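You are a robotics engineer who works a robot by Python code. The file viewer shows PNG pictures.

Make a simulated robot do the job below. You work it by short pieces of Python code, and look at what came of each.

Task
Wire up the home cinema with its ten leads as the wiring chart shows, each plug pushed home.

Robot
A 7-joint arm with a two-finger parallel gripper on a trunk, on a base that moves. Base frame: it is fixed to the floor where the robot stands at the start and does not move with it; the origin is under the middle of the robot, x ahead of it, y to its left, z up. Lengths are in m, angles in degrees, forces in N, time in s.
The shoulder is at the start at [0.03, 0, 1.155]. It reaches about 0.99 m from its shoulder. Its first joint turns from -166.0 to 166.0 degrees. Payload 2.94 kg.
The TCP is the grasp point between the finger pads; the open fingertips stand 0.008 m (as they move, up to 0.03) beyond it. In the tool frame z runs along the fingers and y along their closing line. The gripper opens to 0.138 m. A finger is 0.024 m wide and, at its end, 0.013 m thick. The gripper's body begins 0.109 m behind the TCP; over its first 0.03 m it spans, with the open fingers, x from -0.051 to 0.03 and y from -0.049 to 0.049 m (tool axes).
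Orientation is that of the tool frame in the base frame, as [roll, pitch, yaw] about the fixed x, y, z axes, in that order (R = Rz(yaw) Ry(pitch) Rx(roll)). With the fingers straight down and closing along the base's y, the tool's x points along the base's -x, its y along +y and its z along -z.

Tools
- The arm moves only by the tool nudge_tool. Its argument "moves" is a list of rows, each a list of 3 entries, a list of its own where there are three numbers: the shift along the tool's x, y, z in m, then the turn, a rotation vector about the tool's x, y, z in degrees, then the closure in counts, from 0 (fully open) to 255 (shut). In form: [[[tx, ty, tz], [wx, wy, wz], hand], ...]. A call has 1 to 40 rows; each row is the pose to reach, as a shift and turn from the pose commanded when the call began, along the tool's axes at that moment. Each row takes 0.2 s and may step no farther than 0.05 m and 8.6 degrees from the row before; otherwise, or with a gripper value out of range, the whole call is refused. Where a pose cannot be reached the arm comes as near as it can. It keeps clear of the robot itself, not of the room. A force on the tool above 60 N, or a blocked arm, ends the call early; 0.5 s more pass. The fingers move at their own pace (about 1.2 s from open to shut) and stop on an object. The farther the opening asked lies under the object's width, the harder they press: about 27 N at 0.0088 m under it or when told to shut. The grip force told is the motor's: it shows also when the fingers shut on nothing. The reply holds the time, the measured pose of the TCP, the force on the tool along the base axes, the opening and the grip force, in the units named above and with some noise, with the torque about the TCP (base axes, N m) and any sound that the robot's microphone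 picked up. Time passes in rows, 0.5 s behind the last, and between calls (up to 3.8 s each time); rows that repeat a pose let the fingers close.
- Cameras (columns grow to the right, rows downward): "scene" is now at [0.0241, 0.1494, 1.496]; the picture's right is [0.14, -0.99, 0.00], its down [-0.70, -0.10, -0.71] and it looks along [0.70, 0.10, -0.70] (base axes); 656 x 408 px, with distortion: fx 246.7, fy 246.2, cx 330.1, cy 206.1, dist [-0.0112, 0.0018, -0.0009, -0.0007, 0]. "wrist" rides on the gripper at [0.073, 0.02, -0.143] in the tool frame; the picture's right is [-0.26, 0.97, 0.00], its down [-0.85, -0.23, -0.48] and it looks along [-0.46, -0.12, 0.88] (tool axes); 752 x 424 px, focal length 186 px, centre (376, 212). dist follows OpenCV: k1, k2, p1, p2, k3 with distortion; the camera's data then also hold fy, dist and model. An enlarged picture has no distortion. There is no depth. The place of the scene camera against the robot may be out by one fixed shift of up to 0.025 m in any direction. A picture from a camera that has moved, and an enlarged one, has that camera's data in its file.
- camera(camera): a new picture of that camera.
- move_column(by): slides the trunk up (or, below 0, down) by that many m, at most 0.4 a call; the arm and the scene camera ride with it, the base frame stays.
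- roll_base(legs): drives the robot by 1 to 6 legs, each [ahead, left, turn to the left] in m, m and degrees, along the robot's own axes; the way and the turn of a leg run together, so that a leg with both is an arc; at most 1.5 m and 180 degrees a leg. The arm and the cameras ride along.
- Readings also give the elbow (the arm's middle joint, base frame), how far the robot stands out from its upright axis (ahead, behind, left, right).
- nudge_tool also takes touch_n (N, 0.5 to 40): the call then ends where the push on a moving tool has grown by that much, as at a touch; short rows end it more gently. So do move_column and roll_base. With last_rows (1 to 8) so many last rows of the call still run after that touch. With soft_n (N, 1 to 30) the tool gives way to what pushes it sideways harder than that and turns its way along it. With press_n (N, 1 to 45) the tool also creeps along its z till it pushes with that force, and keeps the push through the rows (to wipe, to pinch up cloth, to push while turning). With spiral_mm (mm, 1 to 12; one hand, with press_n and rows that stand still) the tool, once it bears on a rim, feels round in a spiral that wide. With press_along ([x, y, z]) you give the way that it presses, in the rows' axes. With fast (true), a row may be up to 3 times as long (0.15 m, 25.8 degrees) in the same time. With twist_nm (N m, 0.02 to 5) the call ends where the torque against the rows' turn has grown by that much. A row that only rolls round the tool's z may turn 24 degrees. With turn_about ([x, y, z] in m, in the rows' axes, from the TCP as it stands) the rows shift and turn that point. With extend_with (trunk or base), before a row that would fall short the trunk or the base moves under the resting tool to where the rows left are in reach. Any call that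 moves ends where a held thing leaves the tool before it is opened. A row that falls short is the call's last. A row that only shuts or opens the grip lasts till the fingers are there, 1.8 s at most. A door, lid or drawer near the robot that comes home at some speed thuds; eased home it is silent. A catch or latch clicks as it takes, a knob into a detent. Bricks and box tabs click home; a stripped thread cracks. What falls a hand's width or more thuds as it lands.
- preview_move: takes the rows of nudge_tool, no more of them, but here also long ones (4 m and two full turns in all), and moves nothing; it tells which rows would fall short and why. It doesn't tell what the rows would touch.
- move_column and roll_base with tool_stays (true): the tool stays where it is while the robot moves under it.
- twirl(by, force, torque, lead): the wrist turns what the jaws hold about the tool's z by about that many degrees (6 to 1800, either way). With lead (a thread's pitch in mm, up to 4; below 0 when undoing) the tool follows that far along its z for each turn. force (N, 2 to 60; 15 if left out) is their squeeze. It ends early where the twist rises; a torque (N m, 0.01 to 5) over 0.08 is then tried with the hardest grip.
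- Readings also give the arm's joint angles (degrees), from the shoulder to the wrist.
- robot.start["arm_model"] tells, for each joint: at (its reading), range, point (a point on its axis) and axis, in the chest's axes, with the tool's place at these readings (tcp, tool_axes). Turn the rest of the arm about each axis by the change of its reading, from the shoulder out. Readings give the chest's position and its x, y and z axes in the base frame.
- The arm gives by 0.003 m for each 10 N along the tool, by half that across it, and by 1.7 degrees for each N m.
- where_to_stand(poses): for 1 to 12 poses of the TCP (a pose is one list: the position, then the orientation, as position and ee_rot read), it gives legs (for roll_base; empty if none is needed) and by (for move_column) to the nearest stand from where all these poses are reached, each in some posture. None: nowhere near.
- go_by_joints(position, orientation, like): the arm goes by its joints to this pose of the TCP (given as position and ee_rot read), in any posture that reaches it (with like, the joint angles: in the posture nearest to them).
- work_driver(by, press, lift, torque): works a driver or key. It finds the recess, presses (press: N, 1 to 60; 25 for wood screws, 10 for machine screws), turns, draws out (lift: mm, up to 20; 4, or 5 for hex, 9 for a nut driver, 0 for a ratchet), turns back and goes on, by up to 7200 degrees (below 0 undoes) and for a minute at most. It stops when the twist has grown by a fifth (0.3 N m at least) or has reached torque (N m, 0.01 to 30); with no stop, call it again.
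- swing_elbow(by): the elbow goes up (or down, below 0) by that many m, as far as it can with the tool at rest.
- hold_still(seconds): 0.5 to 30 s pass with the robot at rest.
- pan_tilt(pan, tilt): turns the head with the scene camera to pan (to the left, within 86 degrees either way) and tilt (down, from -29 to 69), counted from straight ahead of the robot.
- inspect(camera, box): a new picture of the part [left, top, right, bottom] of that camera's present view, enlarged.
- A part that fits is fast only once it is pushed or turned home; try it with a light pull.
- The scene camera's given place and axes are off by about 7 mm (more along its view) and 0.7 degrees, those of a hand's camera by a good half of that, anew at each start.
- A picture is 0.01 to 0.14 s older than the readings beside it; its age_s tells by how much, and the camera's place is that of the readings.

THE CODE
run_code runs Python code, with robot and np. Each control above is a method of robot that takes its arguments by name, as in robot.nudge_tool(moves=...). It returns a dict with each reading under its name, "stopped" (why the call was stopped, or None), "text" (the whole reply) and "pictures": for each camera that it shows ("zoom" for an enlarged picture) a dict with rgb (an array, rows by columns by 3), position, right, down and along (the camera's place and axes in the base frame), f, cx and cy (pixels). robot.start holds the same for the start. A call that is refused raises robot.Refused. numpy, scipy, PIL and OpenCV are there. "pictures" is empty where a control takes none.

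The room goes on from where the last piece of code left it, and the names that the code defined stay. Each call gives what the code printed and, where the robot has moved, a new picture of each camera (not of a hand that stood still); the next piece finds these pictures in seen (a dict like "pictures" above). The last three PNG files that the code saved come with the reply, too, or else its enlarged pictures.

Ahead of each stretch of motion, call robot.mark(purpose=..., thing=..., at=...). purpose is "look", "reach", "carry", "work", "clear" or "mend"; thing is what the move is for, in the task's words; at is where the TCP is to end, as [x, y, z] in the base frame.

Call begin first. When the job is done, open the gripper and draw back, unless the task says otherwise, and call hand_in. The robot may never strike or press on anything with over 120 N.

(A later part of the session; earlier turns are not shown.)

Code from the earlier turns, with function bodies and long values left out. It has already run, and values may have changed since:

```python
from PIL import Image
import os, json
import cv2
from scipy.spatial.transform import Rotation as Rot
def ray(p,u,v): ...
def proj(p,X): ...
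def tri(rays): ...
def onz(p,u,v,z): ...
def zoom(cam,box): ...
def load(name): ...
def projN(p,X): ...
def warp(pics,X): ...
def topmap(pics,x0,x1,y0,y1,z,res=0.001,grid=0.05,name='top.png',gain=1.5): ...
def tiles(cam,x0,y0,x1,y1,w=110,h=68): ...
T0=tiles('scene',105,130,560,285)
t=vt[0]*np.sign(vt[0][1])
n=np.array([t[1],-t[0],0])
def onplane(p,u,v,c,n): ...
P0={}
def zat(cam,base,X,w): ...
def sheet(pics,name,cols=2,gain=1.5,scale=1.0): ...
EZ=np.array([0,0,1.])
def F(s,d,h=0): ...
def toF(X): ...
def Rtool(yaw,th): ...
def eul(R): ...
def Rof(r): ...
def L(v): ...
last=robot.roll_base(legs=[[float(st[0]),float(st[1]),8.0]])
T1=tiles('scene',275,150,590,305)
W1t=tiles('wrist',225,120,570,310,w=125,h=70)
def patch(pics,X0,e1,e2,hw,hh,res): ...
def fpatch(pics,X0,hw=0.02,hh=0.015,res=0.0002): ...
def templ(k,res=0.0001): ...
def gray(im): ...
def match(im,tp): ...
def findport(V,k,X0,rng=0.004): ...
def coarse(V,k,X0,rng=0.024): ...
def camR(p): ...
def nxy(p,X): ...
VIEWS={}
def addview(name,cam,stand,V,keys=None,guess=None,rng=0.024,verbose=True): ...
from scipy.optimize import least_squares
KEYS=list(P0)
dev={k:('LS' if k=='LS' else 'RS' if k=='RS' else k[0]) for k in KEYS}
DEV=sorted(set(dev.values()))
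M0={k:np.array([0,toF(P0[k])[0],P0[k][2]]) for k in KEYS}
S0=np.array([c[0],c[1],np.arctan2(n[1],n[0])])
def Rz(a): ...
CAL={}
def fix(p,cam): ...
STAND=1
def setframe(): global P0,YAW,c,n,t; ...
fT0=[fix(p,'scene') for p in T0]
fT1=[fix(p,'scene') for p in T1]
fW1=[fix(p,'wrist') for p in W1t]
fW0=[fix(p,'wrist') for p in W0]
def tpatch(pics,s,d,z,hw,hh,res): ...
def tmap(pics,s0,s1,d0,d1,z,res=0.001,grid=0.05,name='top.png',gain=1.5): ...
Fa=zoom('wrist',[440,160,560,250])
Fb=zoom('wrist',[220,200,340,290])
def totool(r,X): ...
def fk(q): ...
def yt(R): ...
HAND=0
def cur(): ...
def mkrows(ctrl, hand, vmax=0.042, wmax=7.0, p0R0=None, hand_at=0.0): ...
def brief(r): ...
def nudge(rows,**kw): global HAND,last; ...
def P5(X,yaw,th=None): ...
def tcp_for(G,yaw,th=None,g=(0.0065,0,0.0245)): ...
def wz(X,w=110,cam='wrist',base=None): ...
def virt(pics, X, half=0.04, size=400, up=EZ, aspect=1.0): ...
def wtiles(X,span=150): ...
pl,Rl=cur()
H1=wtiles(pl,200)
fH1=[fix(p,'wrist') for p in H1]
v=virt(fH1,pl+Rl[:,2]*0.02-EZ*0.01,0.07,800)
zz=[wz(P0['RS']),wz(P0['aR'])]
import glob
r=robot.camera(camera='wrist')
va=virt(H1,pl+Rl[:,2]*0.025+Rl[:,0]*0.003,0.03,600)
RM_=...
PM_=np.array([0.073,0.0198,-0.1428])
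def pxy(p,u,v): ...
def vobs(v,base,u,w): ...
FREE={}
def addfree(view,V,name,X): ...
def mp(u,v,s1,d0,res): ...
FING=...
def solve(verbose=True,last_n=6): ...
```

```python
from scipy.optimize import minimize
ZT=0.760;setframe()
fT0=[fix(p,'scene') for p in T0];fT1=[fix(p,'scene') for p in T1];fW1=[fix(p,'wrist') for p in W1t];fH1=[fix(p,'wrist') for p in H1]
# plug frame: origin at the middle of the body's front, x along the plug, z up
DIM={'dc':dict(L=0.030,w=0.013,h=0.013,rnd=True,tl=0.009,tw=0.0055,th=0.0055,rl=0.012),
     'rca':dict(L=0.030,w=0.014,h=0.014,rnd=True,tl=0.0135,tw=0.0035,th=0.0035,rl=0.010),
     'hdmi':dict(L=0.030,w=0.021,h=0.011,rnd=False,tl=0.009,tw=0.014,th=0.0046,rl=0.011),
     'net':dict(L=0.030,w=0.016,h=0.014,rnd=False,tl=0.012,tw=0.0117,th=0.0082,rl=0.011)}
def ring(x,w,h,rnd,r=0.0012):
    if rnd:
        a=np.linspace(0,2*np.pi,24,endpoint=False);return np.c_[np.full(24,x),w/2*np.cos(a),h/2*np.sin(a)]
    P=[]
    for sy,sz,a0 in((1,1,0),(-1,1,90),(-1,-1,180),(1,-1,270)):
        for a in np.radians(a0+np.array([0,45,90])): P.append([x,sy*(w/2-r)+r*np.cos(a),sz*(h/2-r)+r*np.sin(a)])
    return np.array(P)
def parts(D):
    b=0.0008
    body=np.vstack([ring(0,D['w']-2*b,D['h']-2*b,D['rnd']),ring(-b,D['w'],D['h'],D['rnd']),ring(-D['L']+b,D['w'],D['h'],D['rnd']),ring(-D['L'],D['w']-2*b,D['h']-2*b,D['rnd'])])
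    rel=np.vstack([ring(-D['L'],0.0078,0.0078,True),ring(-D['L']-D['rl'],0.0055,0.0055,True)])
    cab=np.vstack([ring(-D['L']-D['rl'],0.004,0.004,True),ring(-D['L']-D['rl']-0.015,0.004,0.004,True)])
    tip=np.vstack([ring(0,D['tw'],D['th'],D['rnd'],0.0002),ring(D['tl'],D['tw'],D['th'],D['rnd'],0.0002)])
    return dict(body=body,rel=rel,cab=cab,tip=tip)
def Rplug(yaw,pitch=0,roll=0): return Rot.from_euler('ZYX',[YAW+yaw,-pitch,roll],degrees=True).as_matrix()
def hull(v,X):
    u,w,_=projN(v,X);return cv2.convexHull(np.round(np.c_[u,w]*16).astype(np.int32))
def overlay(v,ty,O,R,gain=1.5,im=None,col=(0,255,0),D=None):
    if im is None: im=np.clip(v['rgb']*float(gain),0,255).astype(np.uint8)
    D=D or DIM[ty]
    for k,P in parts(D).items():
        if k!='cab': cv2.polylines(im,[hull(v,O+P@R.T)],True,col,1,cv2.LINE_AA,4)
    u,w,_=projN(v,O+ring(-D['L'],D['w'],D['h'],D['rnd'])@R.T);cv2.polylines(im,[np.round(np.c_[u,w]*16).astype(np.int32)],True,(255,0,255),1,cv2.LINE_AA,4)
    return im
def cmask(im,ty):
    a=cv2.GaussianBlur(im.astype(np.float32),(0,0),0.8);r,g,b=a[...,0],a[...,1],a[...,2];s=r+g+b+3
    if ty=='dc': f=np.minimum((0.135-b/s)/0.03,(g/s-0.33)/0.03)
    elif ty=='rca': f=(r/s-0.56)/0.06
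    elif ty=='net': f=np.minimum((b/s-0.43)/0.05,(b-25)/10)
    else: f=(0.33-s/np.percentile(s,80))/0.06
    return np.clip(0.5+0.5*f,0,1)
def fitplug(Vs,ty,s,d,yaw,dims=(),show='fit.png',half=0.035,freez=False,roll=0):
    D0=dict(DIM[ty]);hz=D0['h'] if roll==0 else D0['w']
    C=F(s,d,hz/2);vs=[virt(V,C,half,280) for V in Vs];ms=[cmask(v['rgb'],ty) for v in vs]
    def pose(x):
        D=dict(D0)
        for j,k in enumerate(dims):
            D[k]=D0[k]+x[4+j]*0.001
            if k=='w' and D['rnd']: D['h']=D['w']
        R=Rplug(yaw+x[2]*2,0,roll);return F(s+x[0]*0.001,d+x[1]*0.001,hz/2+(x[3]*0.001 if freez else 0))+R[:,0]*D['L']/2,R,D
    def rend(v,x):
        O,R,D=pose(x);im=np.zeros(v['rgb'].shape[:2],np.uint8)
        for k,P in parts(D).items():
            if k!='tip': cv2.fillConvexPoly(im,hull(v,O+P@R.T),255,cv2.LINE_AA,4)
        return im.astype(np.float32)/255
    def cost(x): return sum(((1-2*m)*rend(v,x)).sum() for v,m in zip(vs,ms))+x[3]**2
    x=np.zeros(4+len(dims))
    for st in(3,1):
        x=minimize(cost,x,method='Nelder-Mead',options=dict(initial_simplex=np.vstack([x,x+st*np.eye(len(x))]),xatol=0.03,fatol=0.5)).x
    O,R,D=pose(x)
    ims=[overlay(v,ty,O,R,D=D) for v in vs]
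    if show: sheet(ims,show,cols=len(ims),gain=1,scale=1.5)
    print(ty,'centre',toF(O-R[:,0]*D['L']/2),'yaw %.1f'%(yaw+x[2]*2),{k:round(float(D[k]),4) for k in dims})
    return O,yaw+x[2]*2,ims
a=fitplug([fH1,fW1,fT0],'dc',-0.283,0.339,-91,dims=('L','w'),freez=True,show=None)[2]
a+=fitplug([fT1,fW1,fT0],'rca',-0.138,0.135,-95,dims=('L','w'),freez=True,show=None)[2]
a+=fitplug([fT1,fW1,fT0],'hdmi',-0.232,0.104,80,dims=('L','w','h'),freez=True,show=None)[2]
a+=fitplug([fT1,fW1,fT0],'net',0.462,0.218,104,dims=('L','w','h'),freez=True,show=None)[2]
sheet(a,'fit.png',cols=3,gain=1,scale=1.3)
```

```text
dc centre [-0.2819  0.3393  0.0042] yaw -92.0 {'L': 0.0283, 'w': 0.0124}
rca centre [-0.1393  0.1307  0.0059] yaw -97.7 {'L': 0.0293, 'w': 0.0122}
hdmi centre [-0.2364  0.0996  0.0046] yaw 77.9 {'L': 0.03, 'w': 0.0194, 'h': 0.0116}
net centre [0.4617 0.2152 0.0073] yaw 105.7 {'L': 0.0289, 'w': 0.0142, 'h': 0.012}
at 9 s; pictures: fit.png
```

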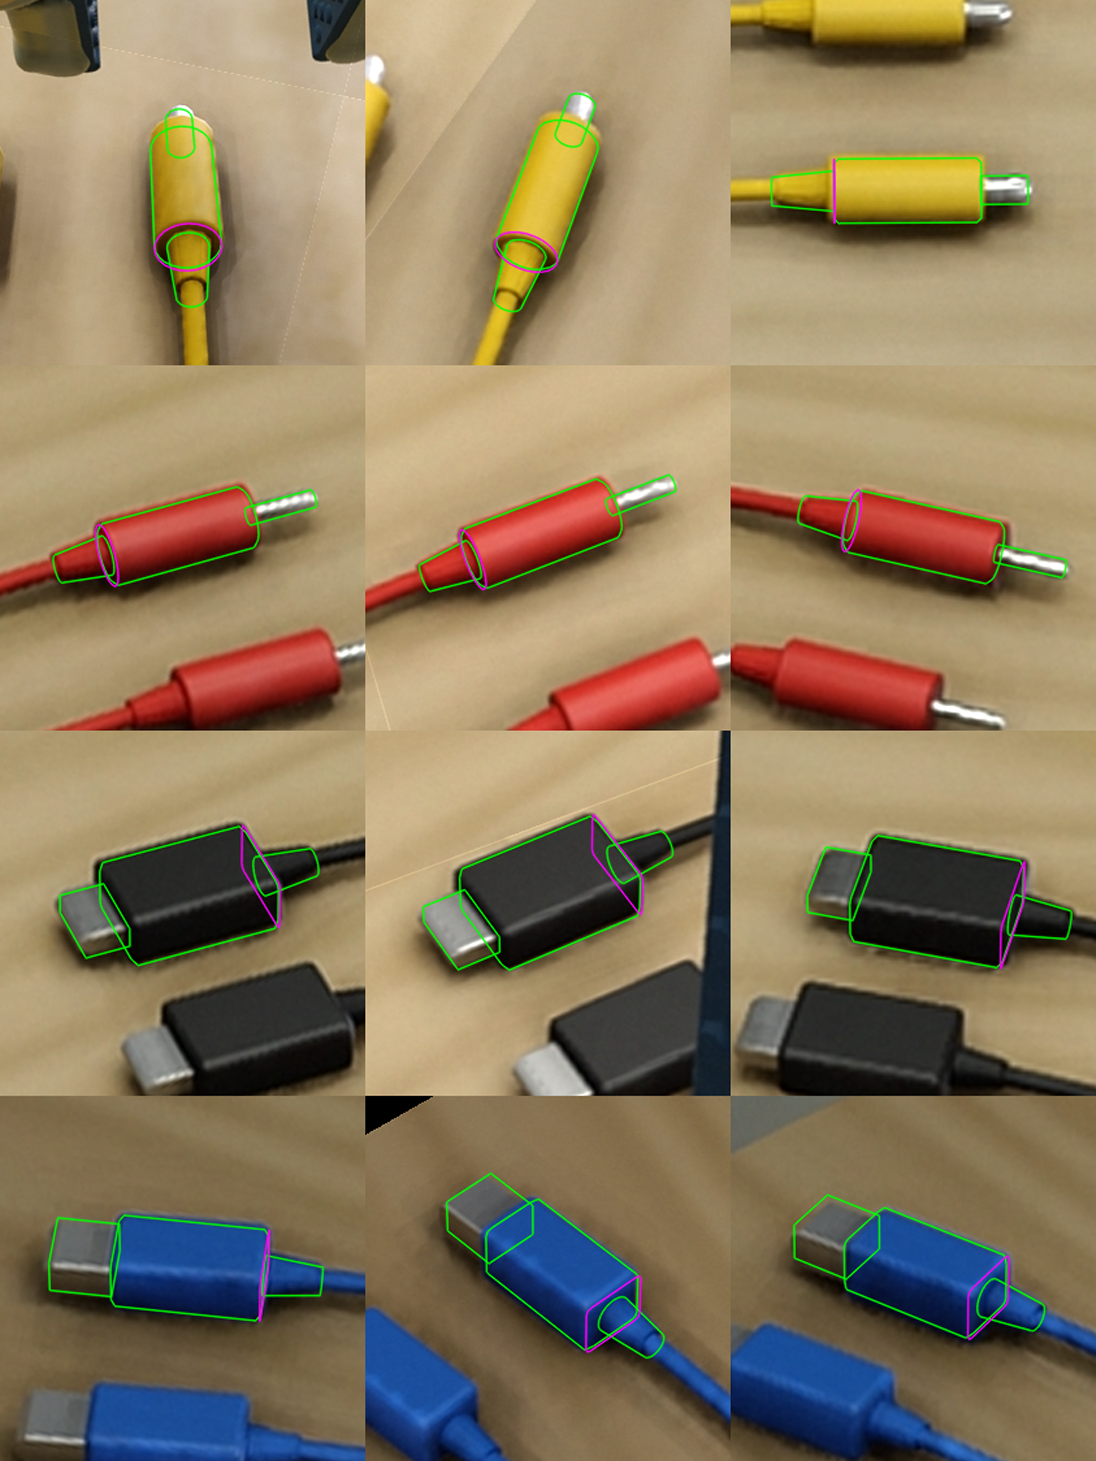

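```python
DIM['dc'].update(rl=0.010);DIM['rca'].update(w=0.013,h=0.013);DIM['hdmi'].update(w=0.020,h=0.0115,rl=0.010);DIM['net'].update(w=0.015,h=0.0125,rl=0.010,tl=0.0115)
def cmask(im,ty):
    a=cv2.GaussianBlur(im.astype(np.float32),(0,0),0.8);r,g,b=a[...,0],a[...,1],a[...,2];s=r+g+b+3
    if ty=='dc': f=np.minimum((0.165-b/s)/0.03,(g/s-0.32)/0.03)
    elif ty=='rca': f=(r/s-0.53)/0.06
    elif ty=='net': f=np.minimum((b/s-0.41)/0.05,(b-25)/10)
    else: f=(0.36-s/np.percentile(s,80))/0.06
    return np.clip(0.5+0.5*f,0,1)
def wcam(): return robot.camera(camera='wrist')['pictures']['wrist']
def cur():
    p=wcam();R=camR(p)@RM_.T;return np.array(p['position'])-R@PM_,R
def brief(r):
    p,R=cur();y,th=yt(R)
    print('t',r['clock'],'stop',r['stopped'],'sdh',toF(p),'yaw %.1f tilt %.1f roll %.1f'%(y-YAW,th,np.degrees(np.arcsin(R[2,1]))),'F(in,left,up)',np.round([np.dot(r['force'],e) for e in(n,t,EZ)],1),'T',r['torque'],'open',r['opening'],'grip',r['grip_force'],'q',r['joint angles'])
    std=('clock','position','ee_rot','force:','torque','opening','grip_force','joint angles','elbow','trunk travel','robot x','stands out','chest','head pan','joints allow')
    for l in r['text'].split('\n'):
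        if not l.startswith(std): print('  >',l)
ZTIP=0.029
def grasp_tcp(O,yaw,th,back=0.0235,clr=0.0015):
    R=Rtool(YAW+yaw,th);u=Rplug(yaw)[:,0];A=O-u*back;A[2]=ZT+clr
    return A-R@np.array([0.012,0,ZTIP])
O,yw,_=fitplug([fH1,fW1,fT0],'dc',-0.283,0.339,-91,freez=True,show=None)
TH=30
g=grasp_tcp(O,yw,TH);print(toF(g),toF(cur()[0]))
robot.mark(purpose='reach',thing='yellow lead',at=L(g))
nudge(mkrows([P5(g+EZ*0.025,yw),P5(g,yw)],192,vmax=0.008),touch_n=3)
print('err',toF(cur()[0])-toF(g))
```

```text
dc centre [-0.2814  0.3393  0.0044] yaw -92.1 {}
[-0.2688  0.3388  0.0326] [-0.2625  0.3419  0.0749]
t 11.2 stop None sdh [-0.2694  0.337   0.0313] yaw -91.9 tilt 30.4 roll 0.0 F(in,left,up) [-0.2 -0.8 -0.4] T [0.0, -0.02, 0.01] open 0.0341 grip 0.0 q [-3.0, 63.6, -39.0, 103.7, 21.7, 12.8, 57.4]
err [-0.0006 -0.0018 -0.0013]
at 11 s; pictures: scene, wrist
```

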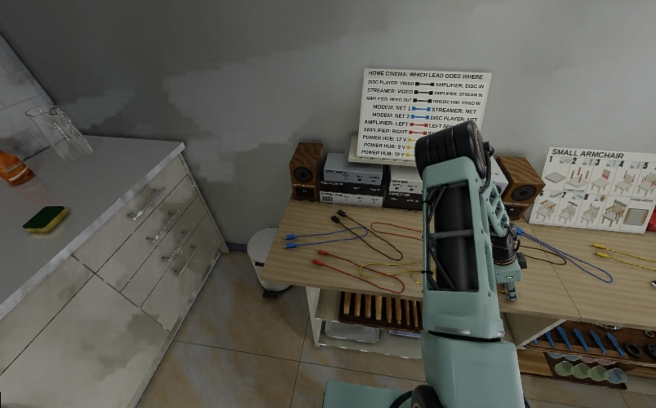

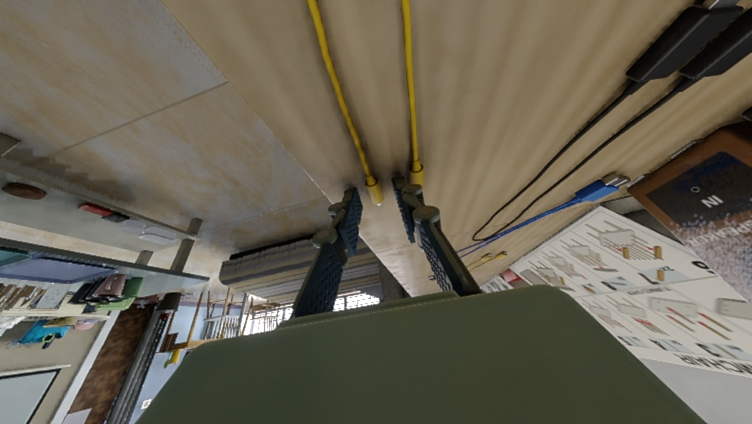

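```python
def handview(half=0.035,size=600,span=120):
    p,R=cur();X=p+R[:,2]*0.028
    H=wtiles(X,span);fH=[fix(q,'wrist') for q in H]
    return H,fH,virt(fH,X,half,size)
def fingers(im,v,w,zt=None):
    p,R=cur();zt=zt or ZTIP
    for sy in(1,-1):
        P=p+np.array([[0.012,sy*w/2,zt-0.035],[0.012,sy*w/2,zt],[-0.012,sy*w/2,zt],[-0.012,sy*w/2,zt-0.035]])@R.T
        u,vv,_=projN(v,P);cv2.polylines(im,[np.round(np.c_[u,vv]*16).astype(np.int32)],False,(255,128,0),1,cv2.LINE_AA,4)
    return im
H2,fH2,v=handview()
O2,yw2,_=fitplug([fH2],'dc',-0.283,0.339,-92,show=None)
O3,yw3,_=fitplug([fH2,fH1,fW1,fT0],'dc',-0.283,0.339,-92,show=None,freez=True)
im=fingers(overlay(v,'dc',O3,Rplug(yw3)),v,0.0341)
sheet([im],'v.png',cols=1,gain=1)
p,R=cur();print(toF(np.array(last['position'])),toF(p),R.T@(O2-p),R.T@(O3-p))
addview('H2','wrist',1,[wz(P0['RS'])],keys=['RS'],guess=P0)
```

```text
dc centre [-0.278   0.3376  0.0065] yaw -91.8 {}
dc centre [-0.2819  0.339   0.0036] yaw -92.0 {}
[-0.2692  0.3372  0.0322] [-0.2694  0.337   0.0313] [-0.0078 -0.0002  0.0333] [-0.0097 -0.0015  0.0379]
H2 RS 0.88 0.86 [ 0.5 -0.  -5. ] True
at 11 s; pictures: v.png
```

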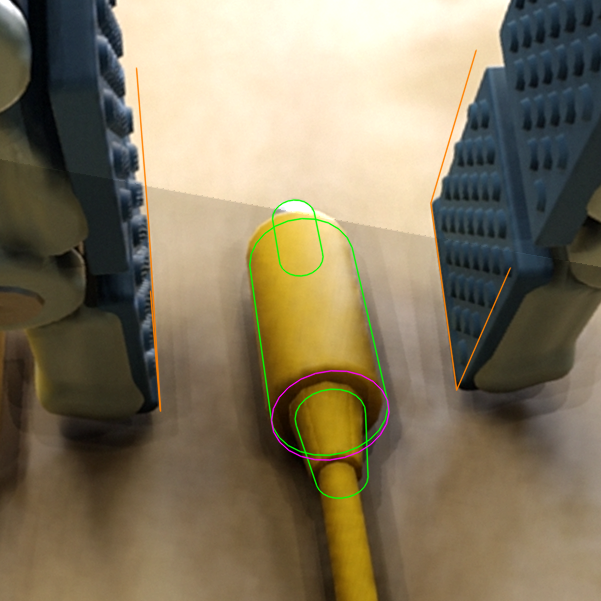

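```python
def rel(dv,k,hand=None,R=None):
    R=cur()[1] if R is None else R
    return [[L(R.T@(np.array(dv)*(i+1)/k)),[0,0,0],int(HAND if hand is None else hand)] for i in range(k)]
nudge(rel(-EZ*0.006+n*-0.001+t*-0.001,10),touch_n=2)
print(toF(np.array(last['position'])))
H3,fH3,v=handview()
sheet([fingers(overlay(v,'dc',O3,Rplug(yw3)),v,0.0341)],'v.png',cols=1,gain=1)
```

```text
t 12.4 stop stopped in row 3: the force on the tool changed by as much as was asked; the commanded pose now lies on the row's line, as far along as the tool got sdh [-0.2709  0.3375  0.0323] yaw -91.9 tilt 30.5 roll -0.0 F(in,left,up) [-0.7  1.4 -0.3] T [0.04, 0.02, 0.0] open 0.0341 grip 0.1 q [-2.9, 63.5, -39.0, 103.8, 21.7, 12.7, 57.4]
  > stopped in row 3: the force on the tool changed by as much as was asked; the commanded pose now lies on the row's line, as far along as the tool got
[-0.2692  0.339   0.0319]
at 12 s; pictures: scene, wrist, v.png
```

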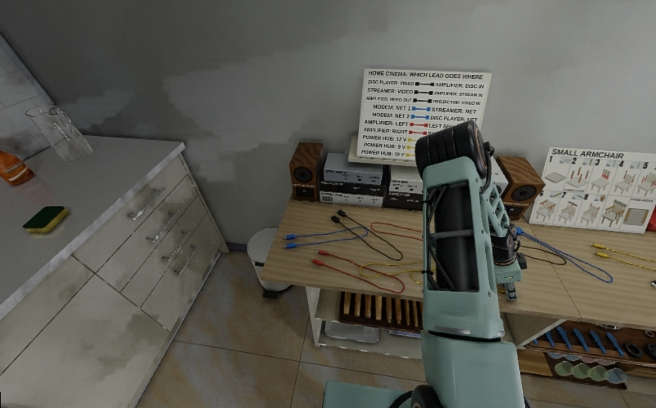

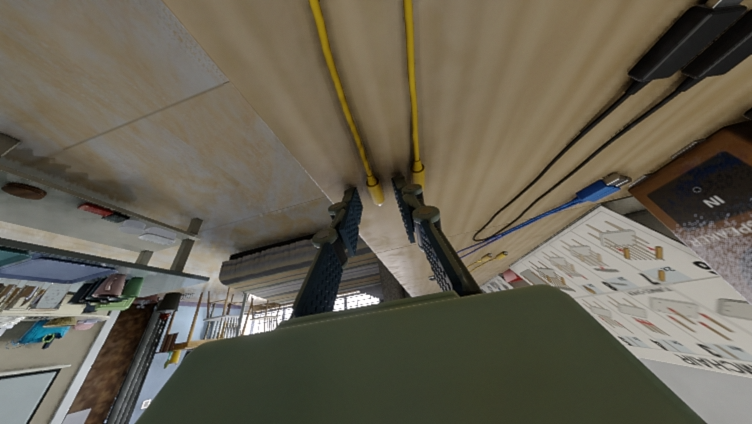

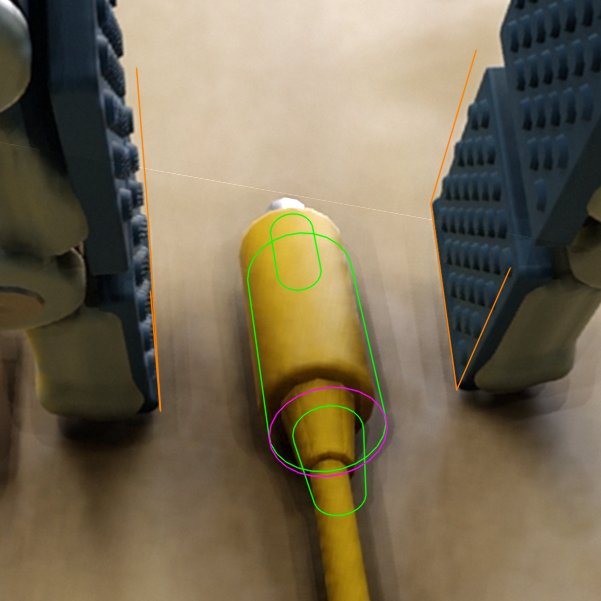

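```python
def cur():
    p=wcam();Rc=camR(p)@RM_.T;pc=np.array(p['position'])-Rc@PM_
    Rr=Rof(last);R=Rc@Rot.from_rotvec(0.5*Rot.from_matrix(Rc.T@Rr).as_rotvec()).as_matrix()
    return 0.5*(pc+np.array(last['position'])),R
def repose(q,p,R):
    q=dict(q);q['position']=p+R@PM_;q['right'],q['down'],q['along']=(R@RM_).T;return q
def handview(half=0.035,size=600,span=120):
    p,R=cur();X=p+R[:,2]*0.028
    H=[repose(q,p,R) for q in wtiles(X,span)];fH=[fix(q,'wrist') for q in H]
    return H,fH,virt(fH,X,half,size)
R=cur()[1];dv=L(R.T@(EZ*0.0006))
robot.mark(purpose='reach',thing='yellow lead',at=L(cur()[0]))
nudge([[dv,[0,0,0],192],[dv,[0,0,0],255]])
H4,fH4,v=handview()
sheet([fingers(np.clip(v['rgb']*1.3,0,255).astype(np.uint8),v,last['opening'])],'v.png',cols=1,gain=1)
```

```text
t 13.3 stop None sdh [-0.2701  0.3382  0.032 ] yaw -91.9 tilt 30.4 roll -0.0 F(in,left,up) [0.2 0.3 0.6] T [-0.01, -0.02, 0.01] open 0.0126 grip 26.4 q [-2.9, 63.6, -39.0, 103.8, 21.7, 12.6, 57.4]
at 13 s; pictures: scene, wrist, v.png
```

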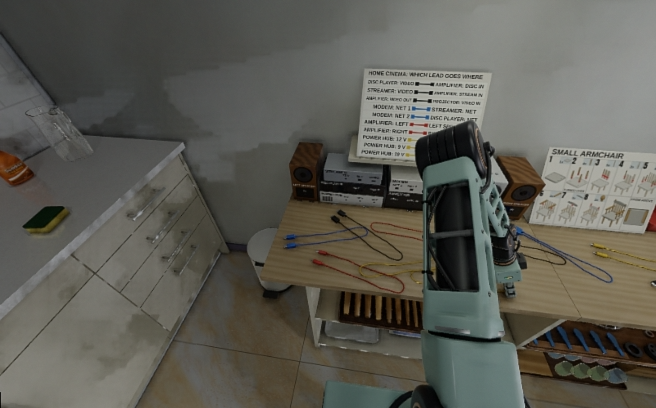

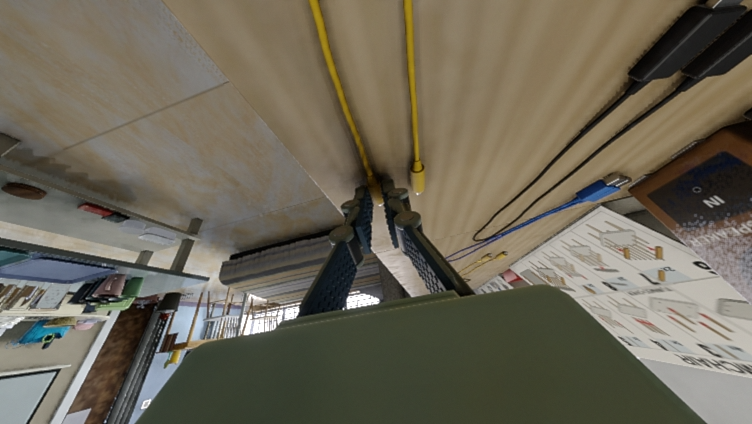

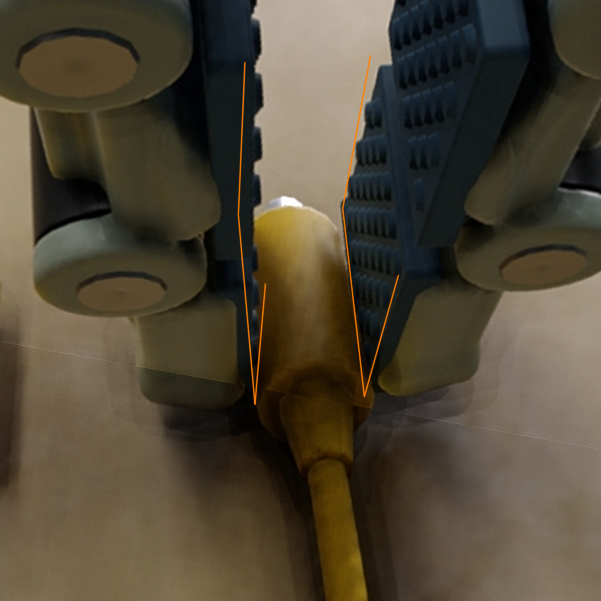

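```python
def inhand(ty,fH,show='fit.png',prior=None,free_pitch=False,roll=0):
    # plug pose in the tool frame; prior=(O_tool,tilt). Fits x,z along the view's weak depth with the prior
    p,R=cur();O0,th0=prior;D=DIM[ty]
    v=virt(fH,p+R@O0-R@(Rtool(0,th0).T@np.array([0.015,0,0])),0.03,400);m=cmask(v['rgb'],ty)
    def pose(x):
        Rp=R@Rtool(0,th0+x[3]).T@Rot.from_euler('zx',[x[4],roll],degrees=True).as_matrix()
        return p+R@O0+Rp@x[:3]*0.001,Rp
    def rend(x):
        O,Rp=pose(x);im=np.zeros(m.shape,np.uint8)
        for k,P in parts(D).items():
            if k in('body','rel'): cv2.fillConvexPoly(im,hull(v,O+P@Rp.T),255,cv2.LINE_AA,4)
        return im.astype(np.float32)/255
    wgt=1-2*m
    def cost(x): return (wgt*rend(x)).sum()+3*x[0]**2+10*x[1]**2+300*x[2]**2+(20 if free_pitch else 1000)*x[3]**2+20*x[4]**2
    x=np.zeros(5)
    for st in(2,0.7): x=minimize(cost,x,method='Nelder-Mead',options=dict(initial_simplex=np.vstack([x,x+st*np.eye(5)]),xatol=0.03,fatol=0.5)).x
    O,Rp=pose(x);print('in hand shift',np.round(x,2))
    if show: sheet([overlay(v,ty,O,Rp),np.repeat((m*255)[...,None],3,2)],show,gain=1)
    return R.T@(O-p),th0+x[3]
p,R=cur();O=O3.copy();O[2]=ZT+0.0065;Ot=R.T@(O-p);Ot[1]=0
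HELD=dict(ty='dc');HELD['O'],HELD['th']=inhand('dc',fH4,prior=(Ot,yt(R)[1]));print(HELD)
HELD['ref']=virt(fH4,p+R@HELD['O'],0.03,400,up=-R[:,0])['rgb']
def port_tcp(k,gap,dz=0,ds=0):
    R=Rtool(YAW,HELD['th']);Ot=HELD['O'].copy()
    return P0[k]-n*(DIM[HELD['ty']]['tl']+gap)+EZ*dz+t*ds-R@Ot
e=port_tcp('hub19',0.012);th=HELD['th'];y0=yt(R)[0]-YAW
rows=mkrows([P5(p+EZ*0.14,y0,th),P5(F(0.0,0.26,0.22),-45,th),P5(e-n*0.10+EZ*0.10,0,th),P5(e-n*0.05,0,th),P5(e,0,th)],255,vmax=0.035)
pv=robot.preview_move(moves=rows)['text'];print(len(rows),pv)
if 'every row' in pv:
    robot.mark(purpose='carry',thing='yellow lead to POWER HUB: 19 V',at=L(e))
    nudge(rows);print('err',toF(cur()[0])-toF(e))
```

```text
in hand shift [-0.53  0.16 -0.23  0.02  0.32]
{'ty': 'dc', 'O': array([-0.0097,  0.0002,  0.0355]), 'th': np.float64(30.374153121911917)}
21 every row is in reach
t 17.9 stop None sdh [0.1507 0.0463 0.0563] yaw -0.4 tilt 30.3 roll 0.1 F(in,left,up) [-0.8 -0.8  0. ] T [0.0, 0.01, 0.02] open 0.0126 grip 27.0 q [-8.3, 61.0, -3.4, 79.7, -8.3, 9.5, 16.7]
err [-0.0007 -0.0011  0.0024]
at 18 s; pictures: scene, wrist, fit.png
```

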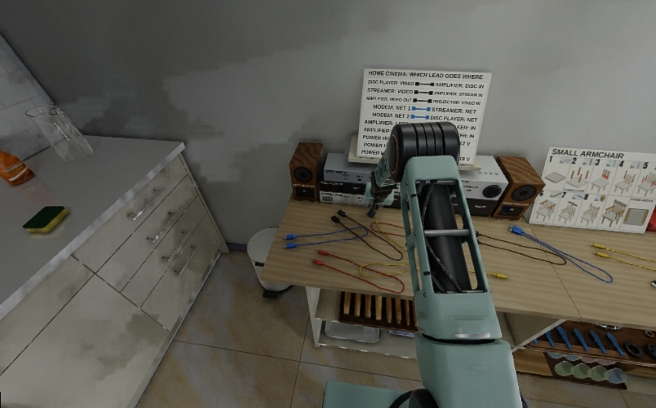

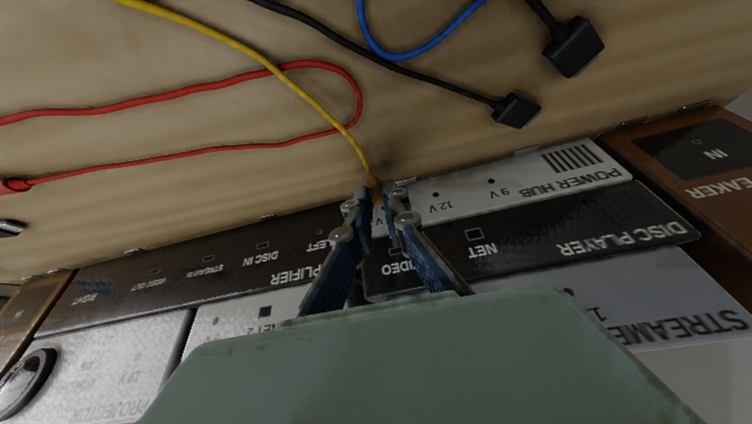

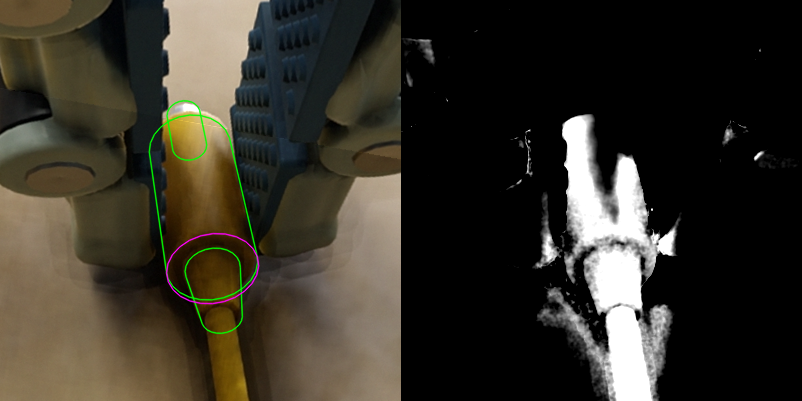

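```python
import inspect as _ins
NV=[0]
def portobs(p,R,verbose=False,maxn=20):
    base=repose(wcam(),p,R);fb=fix(base,'wrist');obs={};q={}
    for k in sorted(KEYS,key=lambda k:np.linalg.norm(P0[k]-fb['position']))[:maxn]:
        u,v,z=projN(fb,P0[k]);D=np.linalg.norm(P0[k]-fb['position'])
        if z<0.03 or not(10<u<742 and 10<v<414) or D>0.42: continue
        w=float(np.clip(186*0.05/z,60,125))
        Z=fix(repose(wz(P0[k],w,base=base),p,R),'wrist')
        m2,X2=findport([Z],k,P0[k],rng=0.004)
        m1,_=coarse([Z],k,X2,0.0008)
        if m2>0.78 and m1>0.45: obs[k]=nxy(Z,X2)
        q[k]=(round(m1,2),round(m2,2),np.round((toF(X2)-toF(P0[k]))[[0,2]]*1000,1).tolist(),k in obs)
    if verbose: print(q)
    return base,obs
def locate(verbose=False,keep=True):
    p,R=cur();base,obs=portobs(p,R,verbose)
    e=CAL['wrist'];ks=list(obs)
    if not ks: print('no ports');return p,R
    def pose(x): return p+x[:3],Rot.from_rotvec(x[3:]).as_matrix()@R
    def res(x):
        pp,RR=pose(x);Rc=RR@RM_;pc=pp+RR@PM_+Rc@e[:3];Rc=Rc@Rot.from_rotvec(e[3:]).as_matrix()
        Y=(np.array([P0[k] for k in ks])-pc)@Rc;ob=np.array([obs[k] for k in ks])
        err=(Y[:,:2]/Y[:,2:]-ob)*Y[:,2:]/np.sqrt(1+(ob**2).sum(1))[:,None]
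        return np.r_[(err/0.00015).ravel(),x[:3]/0.0015,x[3:]/0.002]
    so=least_squares(res,np.zeros(6),x_scale=0.001,loss='soft_l1',f_scale=2)
    pp,RR=pose(so.x)
    print('locate',len(ks),'ports, shift sdh',np.round((toF(pp)-toF(p))*1000,1),'rot',np.round(np.degrees(so.x[3:]),2),'max res %.2f mm'%(abs(so.fun[:-6]).max()*0.15))
    if keep:
        NV[0]+=1;VIEWS['V%d'%NV[0]]=dict(cam='wrist',stand=STAND,pos=base['position'],R=camR(base),obs={k:obs[k] for j,k in enumerate(ks) if abs(so.fun[2*j:2*j+2]).max()<8})
    return pp,RR
pp,RR=locate(True)
```

```text
{'sVID': (0.26, 0.52, [-4.2, -1.4], False), 'sNET': (0.07, 0.38, [1.5, 1.2], False), 'dVID': (0.33, 0.5, [0.9, 0.0], False), 'dNET': (0.48, 0.76, [0.1, 0.2], False), 'mN1': (0.23, 0.37, [-3.7, 4.1], False), 's12': (0.34, 0.85, [-0.3, -0.3], False), 'hub19': (0.21, 0.53, [0.9, 0.4], False), 'hub12': (0.59, 0.97, [0.4, 0.7], True), 'aL': (0.61, 0.85, [1.7, 0.4], True), 'mN2': (0.46, 0.97, [2.0, -0.3], True), 'hub9': (0.56, 0.97, [-0.3, 0.8], True), 'aDISC': (0.81, 0.81, [2.4, 0.3], True), 'm9': (0.2, 0.88, [2.6, -0.6], False), 'aSTR': (0.84, 0.81, [3.2, 0.2], True), 'p19': (0.18, 0.84, [3.4, -0.7], False), 'LS': (0.7, 0.8, [-2.4, 0.5], True), 'aOUT': (0.84, 0.81, [4.0, 0.1], True), 'pVID': (0.16, 0.76, [4.2, -0.6], False)}
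locate 8 ports, shift sdh [-0.8  1.8  0.6] rot [-0.05  0.05  0.03] max res 0.14 mm
at 18 s; pictures: 149_zoom.png, 150_zoom.png, 151_zoom.png
```

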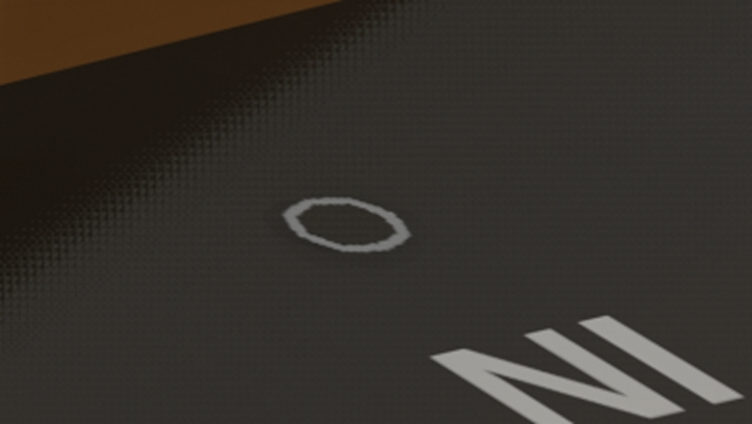

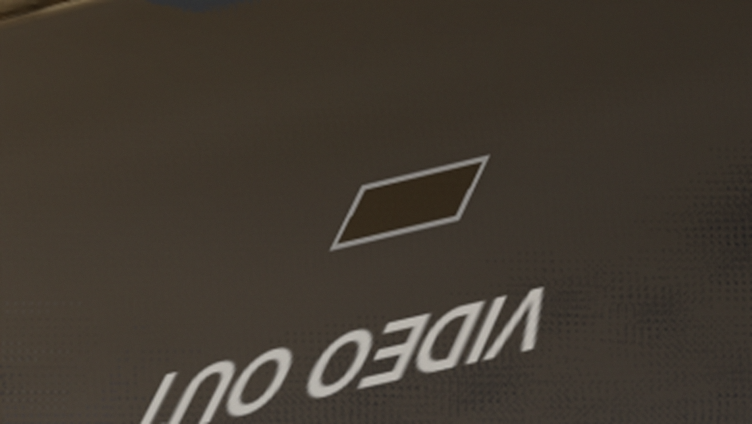

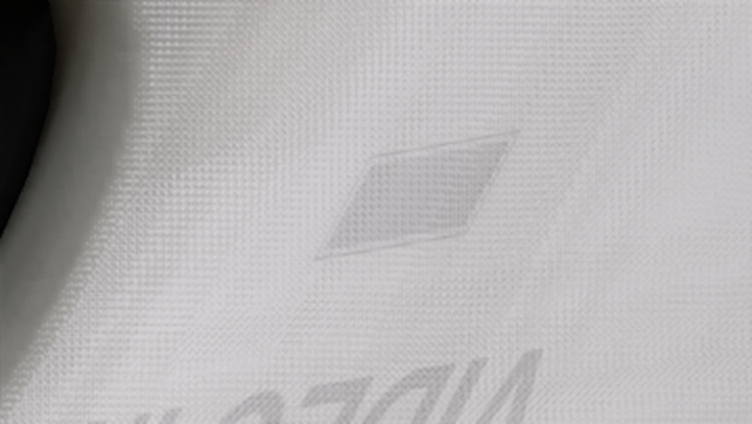

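```python
VIEWS.pop('V1');VIEWS.pop('H2')
def portobs(p,R,verbose=False,maxn=20,rng=0.005):
    base=repose(wcam(),p,R);fb=fix(base,'wrist');obs={};q={}
    for k in sorted(KEYS,key=lambda k:np.linalg.norm(P0[k]-fb['position']))[:maxn]:
        u,v,z=projN(fb,P0[k]);D=np.linalg.norm(P0[k]-fb['position'])
        if k in DONE or z<0.03 or not(10<u<742 and 10<v<414) or D>0.45: continue
        w=float(np.clip(186*0.06/z,70,130))
        Z=fix(repose(wz(P0[k],w,base=base),p,R),'wrist')
        m2,X2=findport([Z],k,P0[k],rng=rng)
        if m2>0.75: obs[k]=nxy(Z,X2)
        q[k]=(round(m2,2),np.round((toF(X2)-toF(P0[k]))[[0,2]]*1000,1).tolist())
    if verbose: print(q)
    return base,obs
DONE={}
pp,RR=locate()
def solve(verbose=True,last_n=6):
    vs=[k for k in VIEWS if VIEWS[k]['obs'] or VIEWS[k].get('free')];stands=sorted(set(VIEWS[v]['stand'] for v in vs));fk_=list(FREE)
    hm={d:np.mean([M0[q][2] for q in KEYS if dev[q]==d]) for d in DEV}
    def unpack(x):
        o={}
        o['wrist']=x[0:6];o['scene']=x[6:12];o['fg']=x[12:16];i=16
        o['st']={s:x[i+3*j:i+3*j+3] for j,s in enumerate(stands)};i+=3*len(stands)
        o['s']={k:x[i+j] for j,k in enumerate(KEYS)};i+=len(KEYS)
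        o['dv']={d:x[i+2*j:i+2*j+2] for j,d in enumerate(DEV)};i+=2*len(DEV)
        o['fr']={k:x[i+3*j:i+3*j+3] for j,k in enumerate(fk_)};i+=3*len(fk_)
        o['v']={v:x[i+6*j:i+6*j+6] for j,v in enumerate(vs)}
        o['M']={k:np.array([o['dv'][dev[k]][0],M0[k][1]+o['s'][k],hm[dev[k]]+o['dv'][dev[k]][1]]) for k in KEYS}
        return o
    N=16+3*len(stands)+len(KEYS)+2*len(DEV)+3*len(fk_)+6*len(vs)
    def perr(X,p,R,ob):
        Y=(X-p)@R;return (Y[:,:2]/Y[:,2:]-ob)*Y[:,2:]/np.sqrt(1+(ob**2).sum(1))[:,None]
    def res(x,det=False):
        o=unpack(x);r=[];D={}
        r+=list(o['wrist']/np.r_[[0.004]*3,[0.008]*3]);r+=list(o['scene']/np.r_[[0.015]*3,[0.014]*3])
        fg=o['fg'];r+=list(fg/np.array([0.0005,0.001,0.001,0.01]))
        X=np.array([[sx*(0.0115+fg[0]),sy*(w/2+fg[1]),(0.0075+fg[2]) if zi==0 else 0.028+fg[3]] for _,sx,sy,w,zi in FING])
        e=o['wrist'];err=perr(X,PM_+RM_@e[:3],RM_@Rot.from_rotvec(e[3:]).as_matrix(),np.array([f[0] for f in FING]));r+=list((err/0.0004).ravel());D['fing']=np.round(err*1000,2)
        for s in stands: r+=list(o['st'][s]/0.05)
        for s in stands[1:]: r+=list((o['st'][s]-o['st'][stands[0]])/np.array([0.003,0.003,0.003]))
        for k in KEYS: r.append(o['s'][k]/(0.0001 if k=='aL' else 0.02))
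        for d in DEV: r+=[o['dv'][d][0]/(0.0001 if d=='a' else 0.0005),o['dv'][d][1]/0.03]
        for k in fk_: r+=list(o['fr'][k]/0.05)
        for v in vs:
            V=VIEWS[v];e=o[V['cam']];q=o['v'][v]
            r+=list(q/(np.r_[[0.0003]*3,[0.0007]*3] if V['cam']=='scene' else np.r_[[0.0009]*3,[0.0015]*3]))
            R=V['R']@Rot.from_rotvec(e[3:]+q[3:]).as_matrix();p=V['pos']+V['R']@e[:3]+q[:3]
            S=S0+o['st'][V['stand']];D[v]={};Rs=Rz(S[2]).T;ps=np.array([S[0],S[1],0])
            for ob,pt,sg in ((V['obs'],lambda k:o['M'][k],0.00015),(V.get('free',{}),lambda k:FREE[k]+o['fr'][k],0.0005)):
                ks=list(ob)
                if not ks: continue
                err=perr(np.array([pt(k) for k in ks])@Rs+ps,p,R,np.array([ob[k] for k in ks]))
                r+=list((err/sg).ravel());D[v].update(zip(ks,np.round(np.linalg.norm(err,axis=1)*1000,2)))
        return D if det else np.array(r)
    so=least_squares(res,np.zeros(N),x_scale=0.001,loss='soft_l1',f_scale=2.5,max_nfev=25)
    o=unpack(so.x);sd=unpack(np.sqrt(np.diag(np.linalg.inv(so.jac.T@so.jac))))
    CAL.update(o);CAL['S']={s:S0+o['st'][s] for s in stands};setframe()
    if verbose:
        print('cost %.1f'%so.cost,'n',len(so.fun),'fing',np.round(o['fg']*1000,1),np.round(sd['fg']*1000,1))
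        for k in('wrist','scene'): print(k,np.round(o[k][:3]*1000,1),np.round(np.degrees(o[k][3:]),2),'+-',np.round(sd[k][:3]*1000,1),np.round(np.degrees(sd[k][3:]),2))
        for s in stands: print('stand',s,CAL['S'][s][:2],np.round(np.degrees(CAL['S'][s][2]),2),'+-',np.round(sd['st'][s][:2]*1000,1))
        print({d:(float(round(o['dv'][d][0]*1000,1)),round(float(hm[d]+o['dv'][d][1]),4)) for d in DEV},'z sd %.4f'%sd['dv']['a'][1])
        D=res(so.x,True);CAL['D']=D
        for v in vs[-last_n:]: print(v,'max err',max(D[v].values()),np.round(o['v'][v][:3]*1000,1),np.round(np.degrees(o['v'][v][3:]),2))
solve()
pp,RR=locate(keep=False)
def heldpose(p,R): return p+R@HELD['O'],R@Rtool(0,HELD['th']).T
def check(pp,RR,k,name='v.png'):
    O,Rp=heldpose(pp,RR);ty=HELD['ty'];X=O-Rp[:,0]*0.012
    H=[fix(repose(q,pp,RR),'wrist') for q in wtiles(X,100)];v=virt(H,X,0.03,520)
    S=[fix(wz(X,60,'scene'),'scene')];vs=virt(S,X,0.04,520)
    ims=[]
    for w in(v,vs):
        im=overlay(w,ty,O,Rp,gain=1.0+0.7*(w is vs)) 
        u,vv,_=projN(w,P0[k]+ring(0,DIM[ty]['tw']+0.001,DIM[ty]['th']+0.001,DIM[ty]['rnd'],0.0001)@Rplug(0).T);cv2.polylines(im,[np.round(np.c_[u,vv]*16).astype(np.int32)],True,(0,255,255),1,cv2.LINE_AA,4)
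        ims.append(im)
    g=lambda w,gn:np.clip(w['rgb']*gn,0,255).astype(np.uint8)
    sheet(ims+[g(v,1.4),g(vs,1.7)],name,gain=1)
    tip=O+Rp[:,0]*DIM[ty]['tl'];print('tip-port sdh mm',np.round((toF(tip)-toF(P0[k]))*1000,1),'plug yaw/pitch/roll',np.round(Rot.from_matrix(Rplug(0).T@Rp).as_euler('ZYX',degrees=True)*[1,-1,1],1))
    return v,vs
v,vs=check(pp,RR,'hub19')
```

```text
locate 13 ports, shift sdh [-0.8  1.8  0.6] rot [-0.05  0.06  0.02] max res 0.21 mm
cost 26.2 n 317 fing [0.4 0.1 1.5 2.7] [0.2 0.3 1.1 1.5]
wrist [-2.9  2.5  3.5] [ 0.02  0.77 -0.15] +- [0.3 0.7 1. ] [0.12 0.08 0.09]
scene [  4.5   3.1 -20.4] [0.56 0.11 0.78] +- [1.4 2.  1.6] [0.12 0.09 0.08]
stand 0 [0.8223 0.506 ] 6.91 +- [1.8 1.7]
stand 1 [0.8232 0.5033] 6.9 +- [1.1 0.8]
{'LS': (-0.1, 0.7956), 'RS': (-0.4, 0.7957), 'a': (-0.0, 0.7954), 'd': (-0.0, 0.8376), 'h': (-0.0, 0.7834), 'm': (0.1, 0.8706), 'p': (0.1, 0.8907), 's': (0.1, 0.8978)} z sd 0.0015
T0 max err 0.21 [0. 0. 0.] [ 0.    0.   -0.01]
T1 max err 0.37 [-0.1 -0.  -0. ] [ 0.   -0.    0.01]
W0 max err 0.08 [-0.3 -0.3  0.8] [-0.03  0.03  0.01]
W1 max err 0.47 [ 0.6 -0.1  0. ] [-0.01  0.    0.05]
H1 max err 0.4 [ 1.3 -0.1 -1.3] [ 0.06 -0.02 -0.04]
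V2 max err 0.18 [ 0.   0.1 -1.7] [ 0.07  0.   -0.01]
locate 12 ports, shift sdh [ 0.2  0.  -1.9] rot [-0.    0.03  0.02] max res 0.12 mm
tip-port sdh mm [-1.7 14.8  5.2] plug yaw/pitch/roll [-0.4 -0.1  0.1]
at 18 s; pictures: v.png
```

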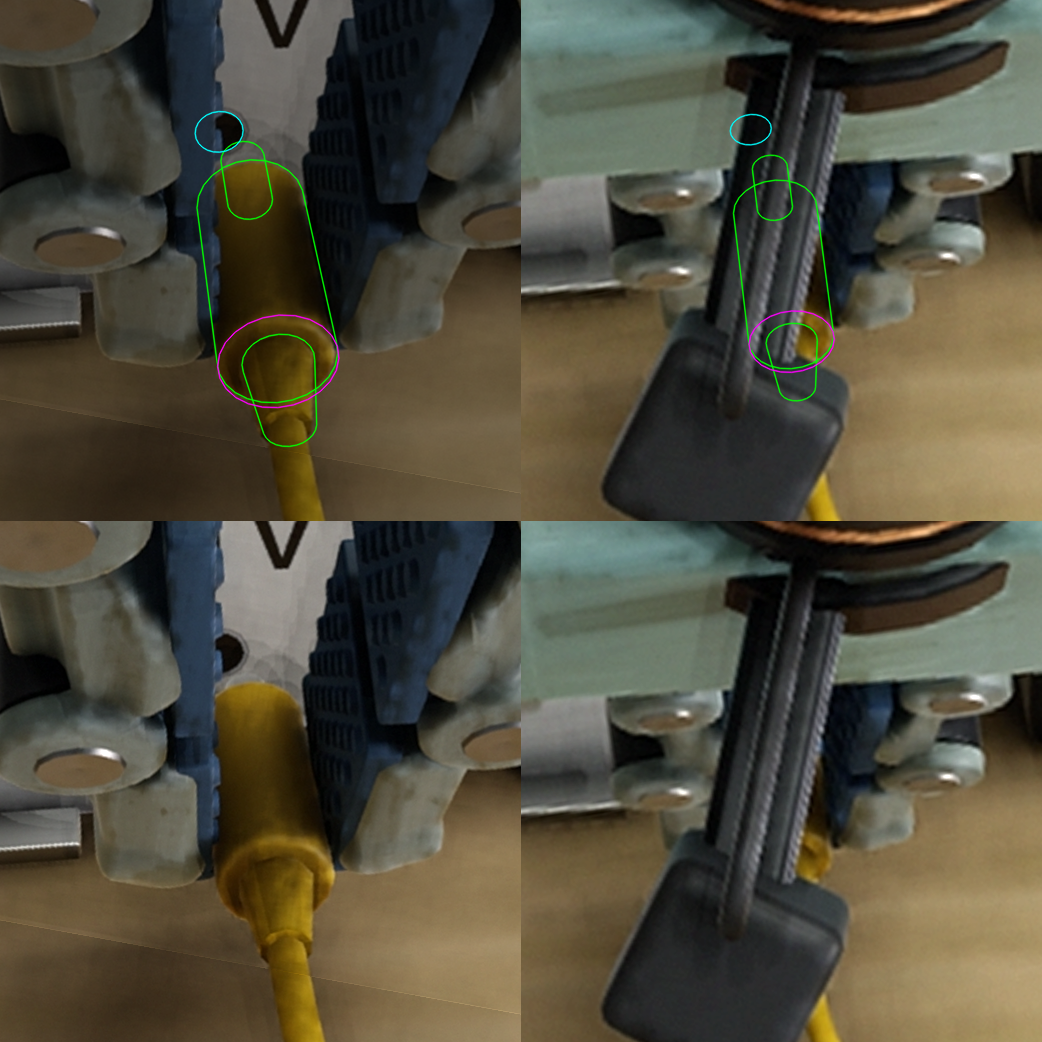

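```python
fs=sorted(glob.glob('pics/*wrist.json'));print([(f[5:8],json.load(open(f))['position']) for f in fs])
print({k:FREE[k]+CAL['fr'][k] for k in FREE})
```

```text
[('000', [0.3576, -0.0271, 1.2491]), ('001', [0.3576, -0.0271, 1.2491]), ('048', [0.3844, 0.5079, 1.2508]), ('073', [0.3844, 0.5079, 1.2508]), ('076', [0.5141, 0.3439, 0.9107]), ('087', [0.5141, 0.3439, 0.9107]), ('089', [0.5141, 0.3439, 0.9107]), ('090', [0.5141, 0.3439, 0.9107]), ('092', [0.5249, 0.3314, 0.8775]), ('093', [0.5249, 0.3314, 0.8775]), ('094', [0.5249, 0.3314, 0.8775]), ('095', [0.5249, 0.3314, 0.8775]), ('100', [0.5249, 0.3314, 0.8775]), ('101', [0.5249, 0.3314, 0.8775]), ('103', [0.5249, 0.3314, 0.8775]), ('105', [0.5246, 0.33, 0.8782]), ('106', [0.5246, 0.33, 0.8782]), ('111', [0.5246, 0.33, 0.8782]), ('112', [0.5246, 0.33, 0.8782]), ('113', [0.5246, 0.33, 0.8782]), ('114', [0.5246, 0.33, 0.8782]), ('116', [0.5246, 0.33, 0.8781]), ('117', [0.5246, 0.33, 0.8781]), ('122', [0.5246, 0.33, 0.8781]), ('123', [0.5246, 0.33, 0.8781]), ('124', [0.5246, 0.33, 0.8781]), ('125', [0.5246, 0.33, 0.8781]), ('126', [0.5246, 0.33, 0.8781]), ('129', [0.6184, 0.6519, 0.9034]), ('130', [0.6184, 0.6519, 0.9034]), ('131', [0.6184, 0.6519, 0.9034]), ('132', [0.6184, 0.6519, 0.9034]), ('133', [0.6184, 0.6519, 0.9034]), ('152', [0.6184, 0.6519, 0.9034]), ('153', [0.6184, 0.6519, 0.9034]), ('172', [0.6184, 0.6519, 0.9034]), ('173', [0.6184, 0.6519, 0.9034])]
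{'y2b': array([-0.3411, -0.259 ,  0.7609]), 'y2a': array([-0.299 , -0.2568,  0.7617]), 'rm1': array([-0.1366, -0.1687,  0.7627]), 'rm2': array([-0.1782, -0.1631,  0.7625])}
at 18 s; pictures: none, as the robot has not moved
```

```python
import io,contextlib
def quiet(f,*a,**k):
    with contextlib.redirect_stdout(io.StringIO()): return f(*a,**k)
ZT=0.756;setframe()
Fr={k:load(v+'_wrist') for k,v in dict(H1='076',H2='092',H3='105',H4='116').items()}
pV,RV=cur()
V2t=[repose(q,pV,RV) for q in tiles('wrist',440,0,640,150,w=125,h=70)+tiles('wrist',0,150,125,260,w=125,h=70)]
raw=dict(T0=T0,T1=T1,W1=W1t,H1=[Fr['H1']]+[],H2=[Fr['H2']],H3=[Fr['H3']],V2=V2t)
for k in('H2','H3'): VIEWS[k]=dict(cam='wrist',stand=1,pos=Fr[k]['position'],R=camR(Fr[k]),obs={})
items=dict(KM1=('hdmi',-0.238,0.101,78,['T0','T1','W1','H1','H2','H3']),KM2=('hdmi',-0.226,0.142,80,['T0','T1','H1','H2','H3']),
 Y2A=('dc',-0.282,0.299,-92,['T0','T1','W1','H1','H2','H3']),Y2B=('dc',-0.284,0.341,-92,['T0','W1','H1','H2','H3']),
 KL1=('hdmi',0.285,0.063,52,['T0','T1','W1','V2']),KL2=('hdmi',0.306,0.101,48,['T0','T1','V2']))
hi=dict(H1=H1,H2=H2,H3=H3)
ims=[]
for nm,(ty,s,d,yw,vn) in items.items():
    for k in vn:
        V=[fix(q,VIEWS[k]['cam']) for q in (hi[k] if (k in hi and ty=='dc') else raw[k])]
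        O,y2,im=quiet(fitplug,[V],ty,s,d,yw,show=None);C=O-Rplug(y2)[:,0]*0.015
        addfree(k,V,nm,C);print(nm,k,toF(C),round(y2,1));ims+=im
sheet(ims,'fit.png',cols=7,gain=1,scale=0.75)
```

```text
KM1 T0 [-0.2345  0.1029  0.0058] 77.2
KM1 T1 [-0.2379  0.1021  0.0058] 77.8
KM1 W1 [-0.2374  0.1023  0.0058] 78.0
KM1 H1 [-0.2384  0.1012  0.0058] 76.3
KM1 H2 [-0.219   0.0973  0.0058] 61.9
KM1 H3 [-0.2198  0.0924  0.0058] 48.6
KM2 T0 [-0.2235  0.1436  0.0058] 77.7
KM2 T1 [-0.2265  0.1428  0.0058] 77.7
KM2 H1 [-0.2272  0.1422  0.0058] 76.1
KM2 H2 [-0.226   0.1426  0.0058] 75.3
KM2 H3 [-0.2094  0.1343  0.0058] 58.8
Y2A T0 [-0.2782  0.3021  0.0065] -92.3
Y2A T1 [-0.2804  0.3008  0.0065] -91.9
Y2A W1 [-0.2805  0.3008  0.0065] -91.6
Y2A H1 [-0.2807  0.3012  0.0065] -91.4
Y2A H2 [-0.2745  0.3004  0.0065] -91.2
Y2A H3 [-0.2772  0.2997  0.0065] -91.2
Y2B T0 [-0.2799  0.3445  0.0065] -92.9
Y2B W1 [-0.2821  0.3431  0.0065] -92.0
Y2B H1 [-0.2828  0.3435  0.0065] -91.9
Y2B H2 [-0.2806  0.3422  0.0065] -91.7
Y2B H3 [-0.28    0.342   0.0065] -91.9
KL1 T0 [0.2868 0.0648 0.0058] 57.9
KL1 T1 [0.2849 0.0638 0.0058] 57.9
KL1 W1 [0.2844 0.0652 0.0058] 57.9
KL1 V2 [0.2841 0.0631 0.0058] 57.4
KL2 T0 [0.3087 0.1022 0.0058] 50.5
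KL2 T1 [0.3064 0.1011 0.0058] 51.8
KL2 V2 [0.3063 0.1007 0.0058] 50.5
at 18 s; pictures: fit.png
```

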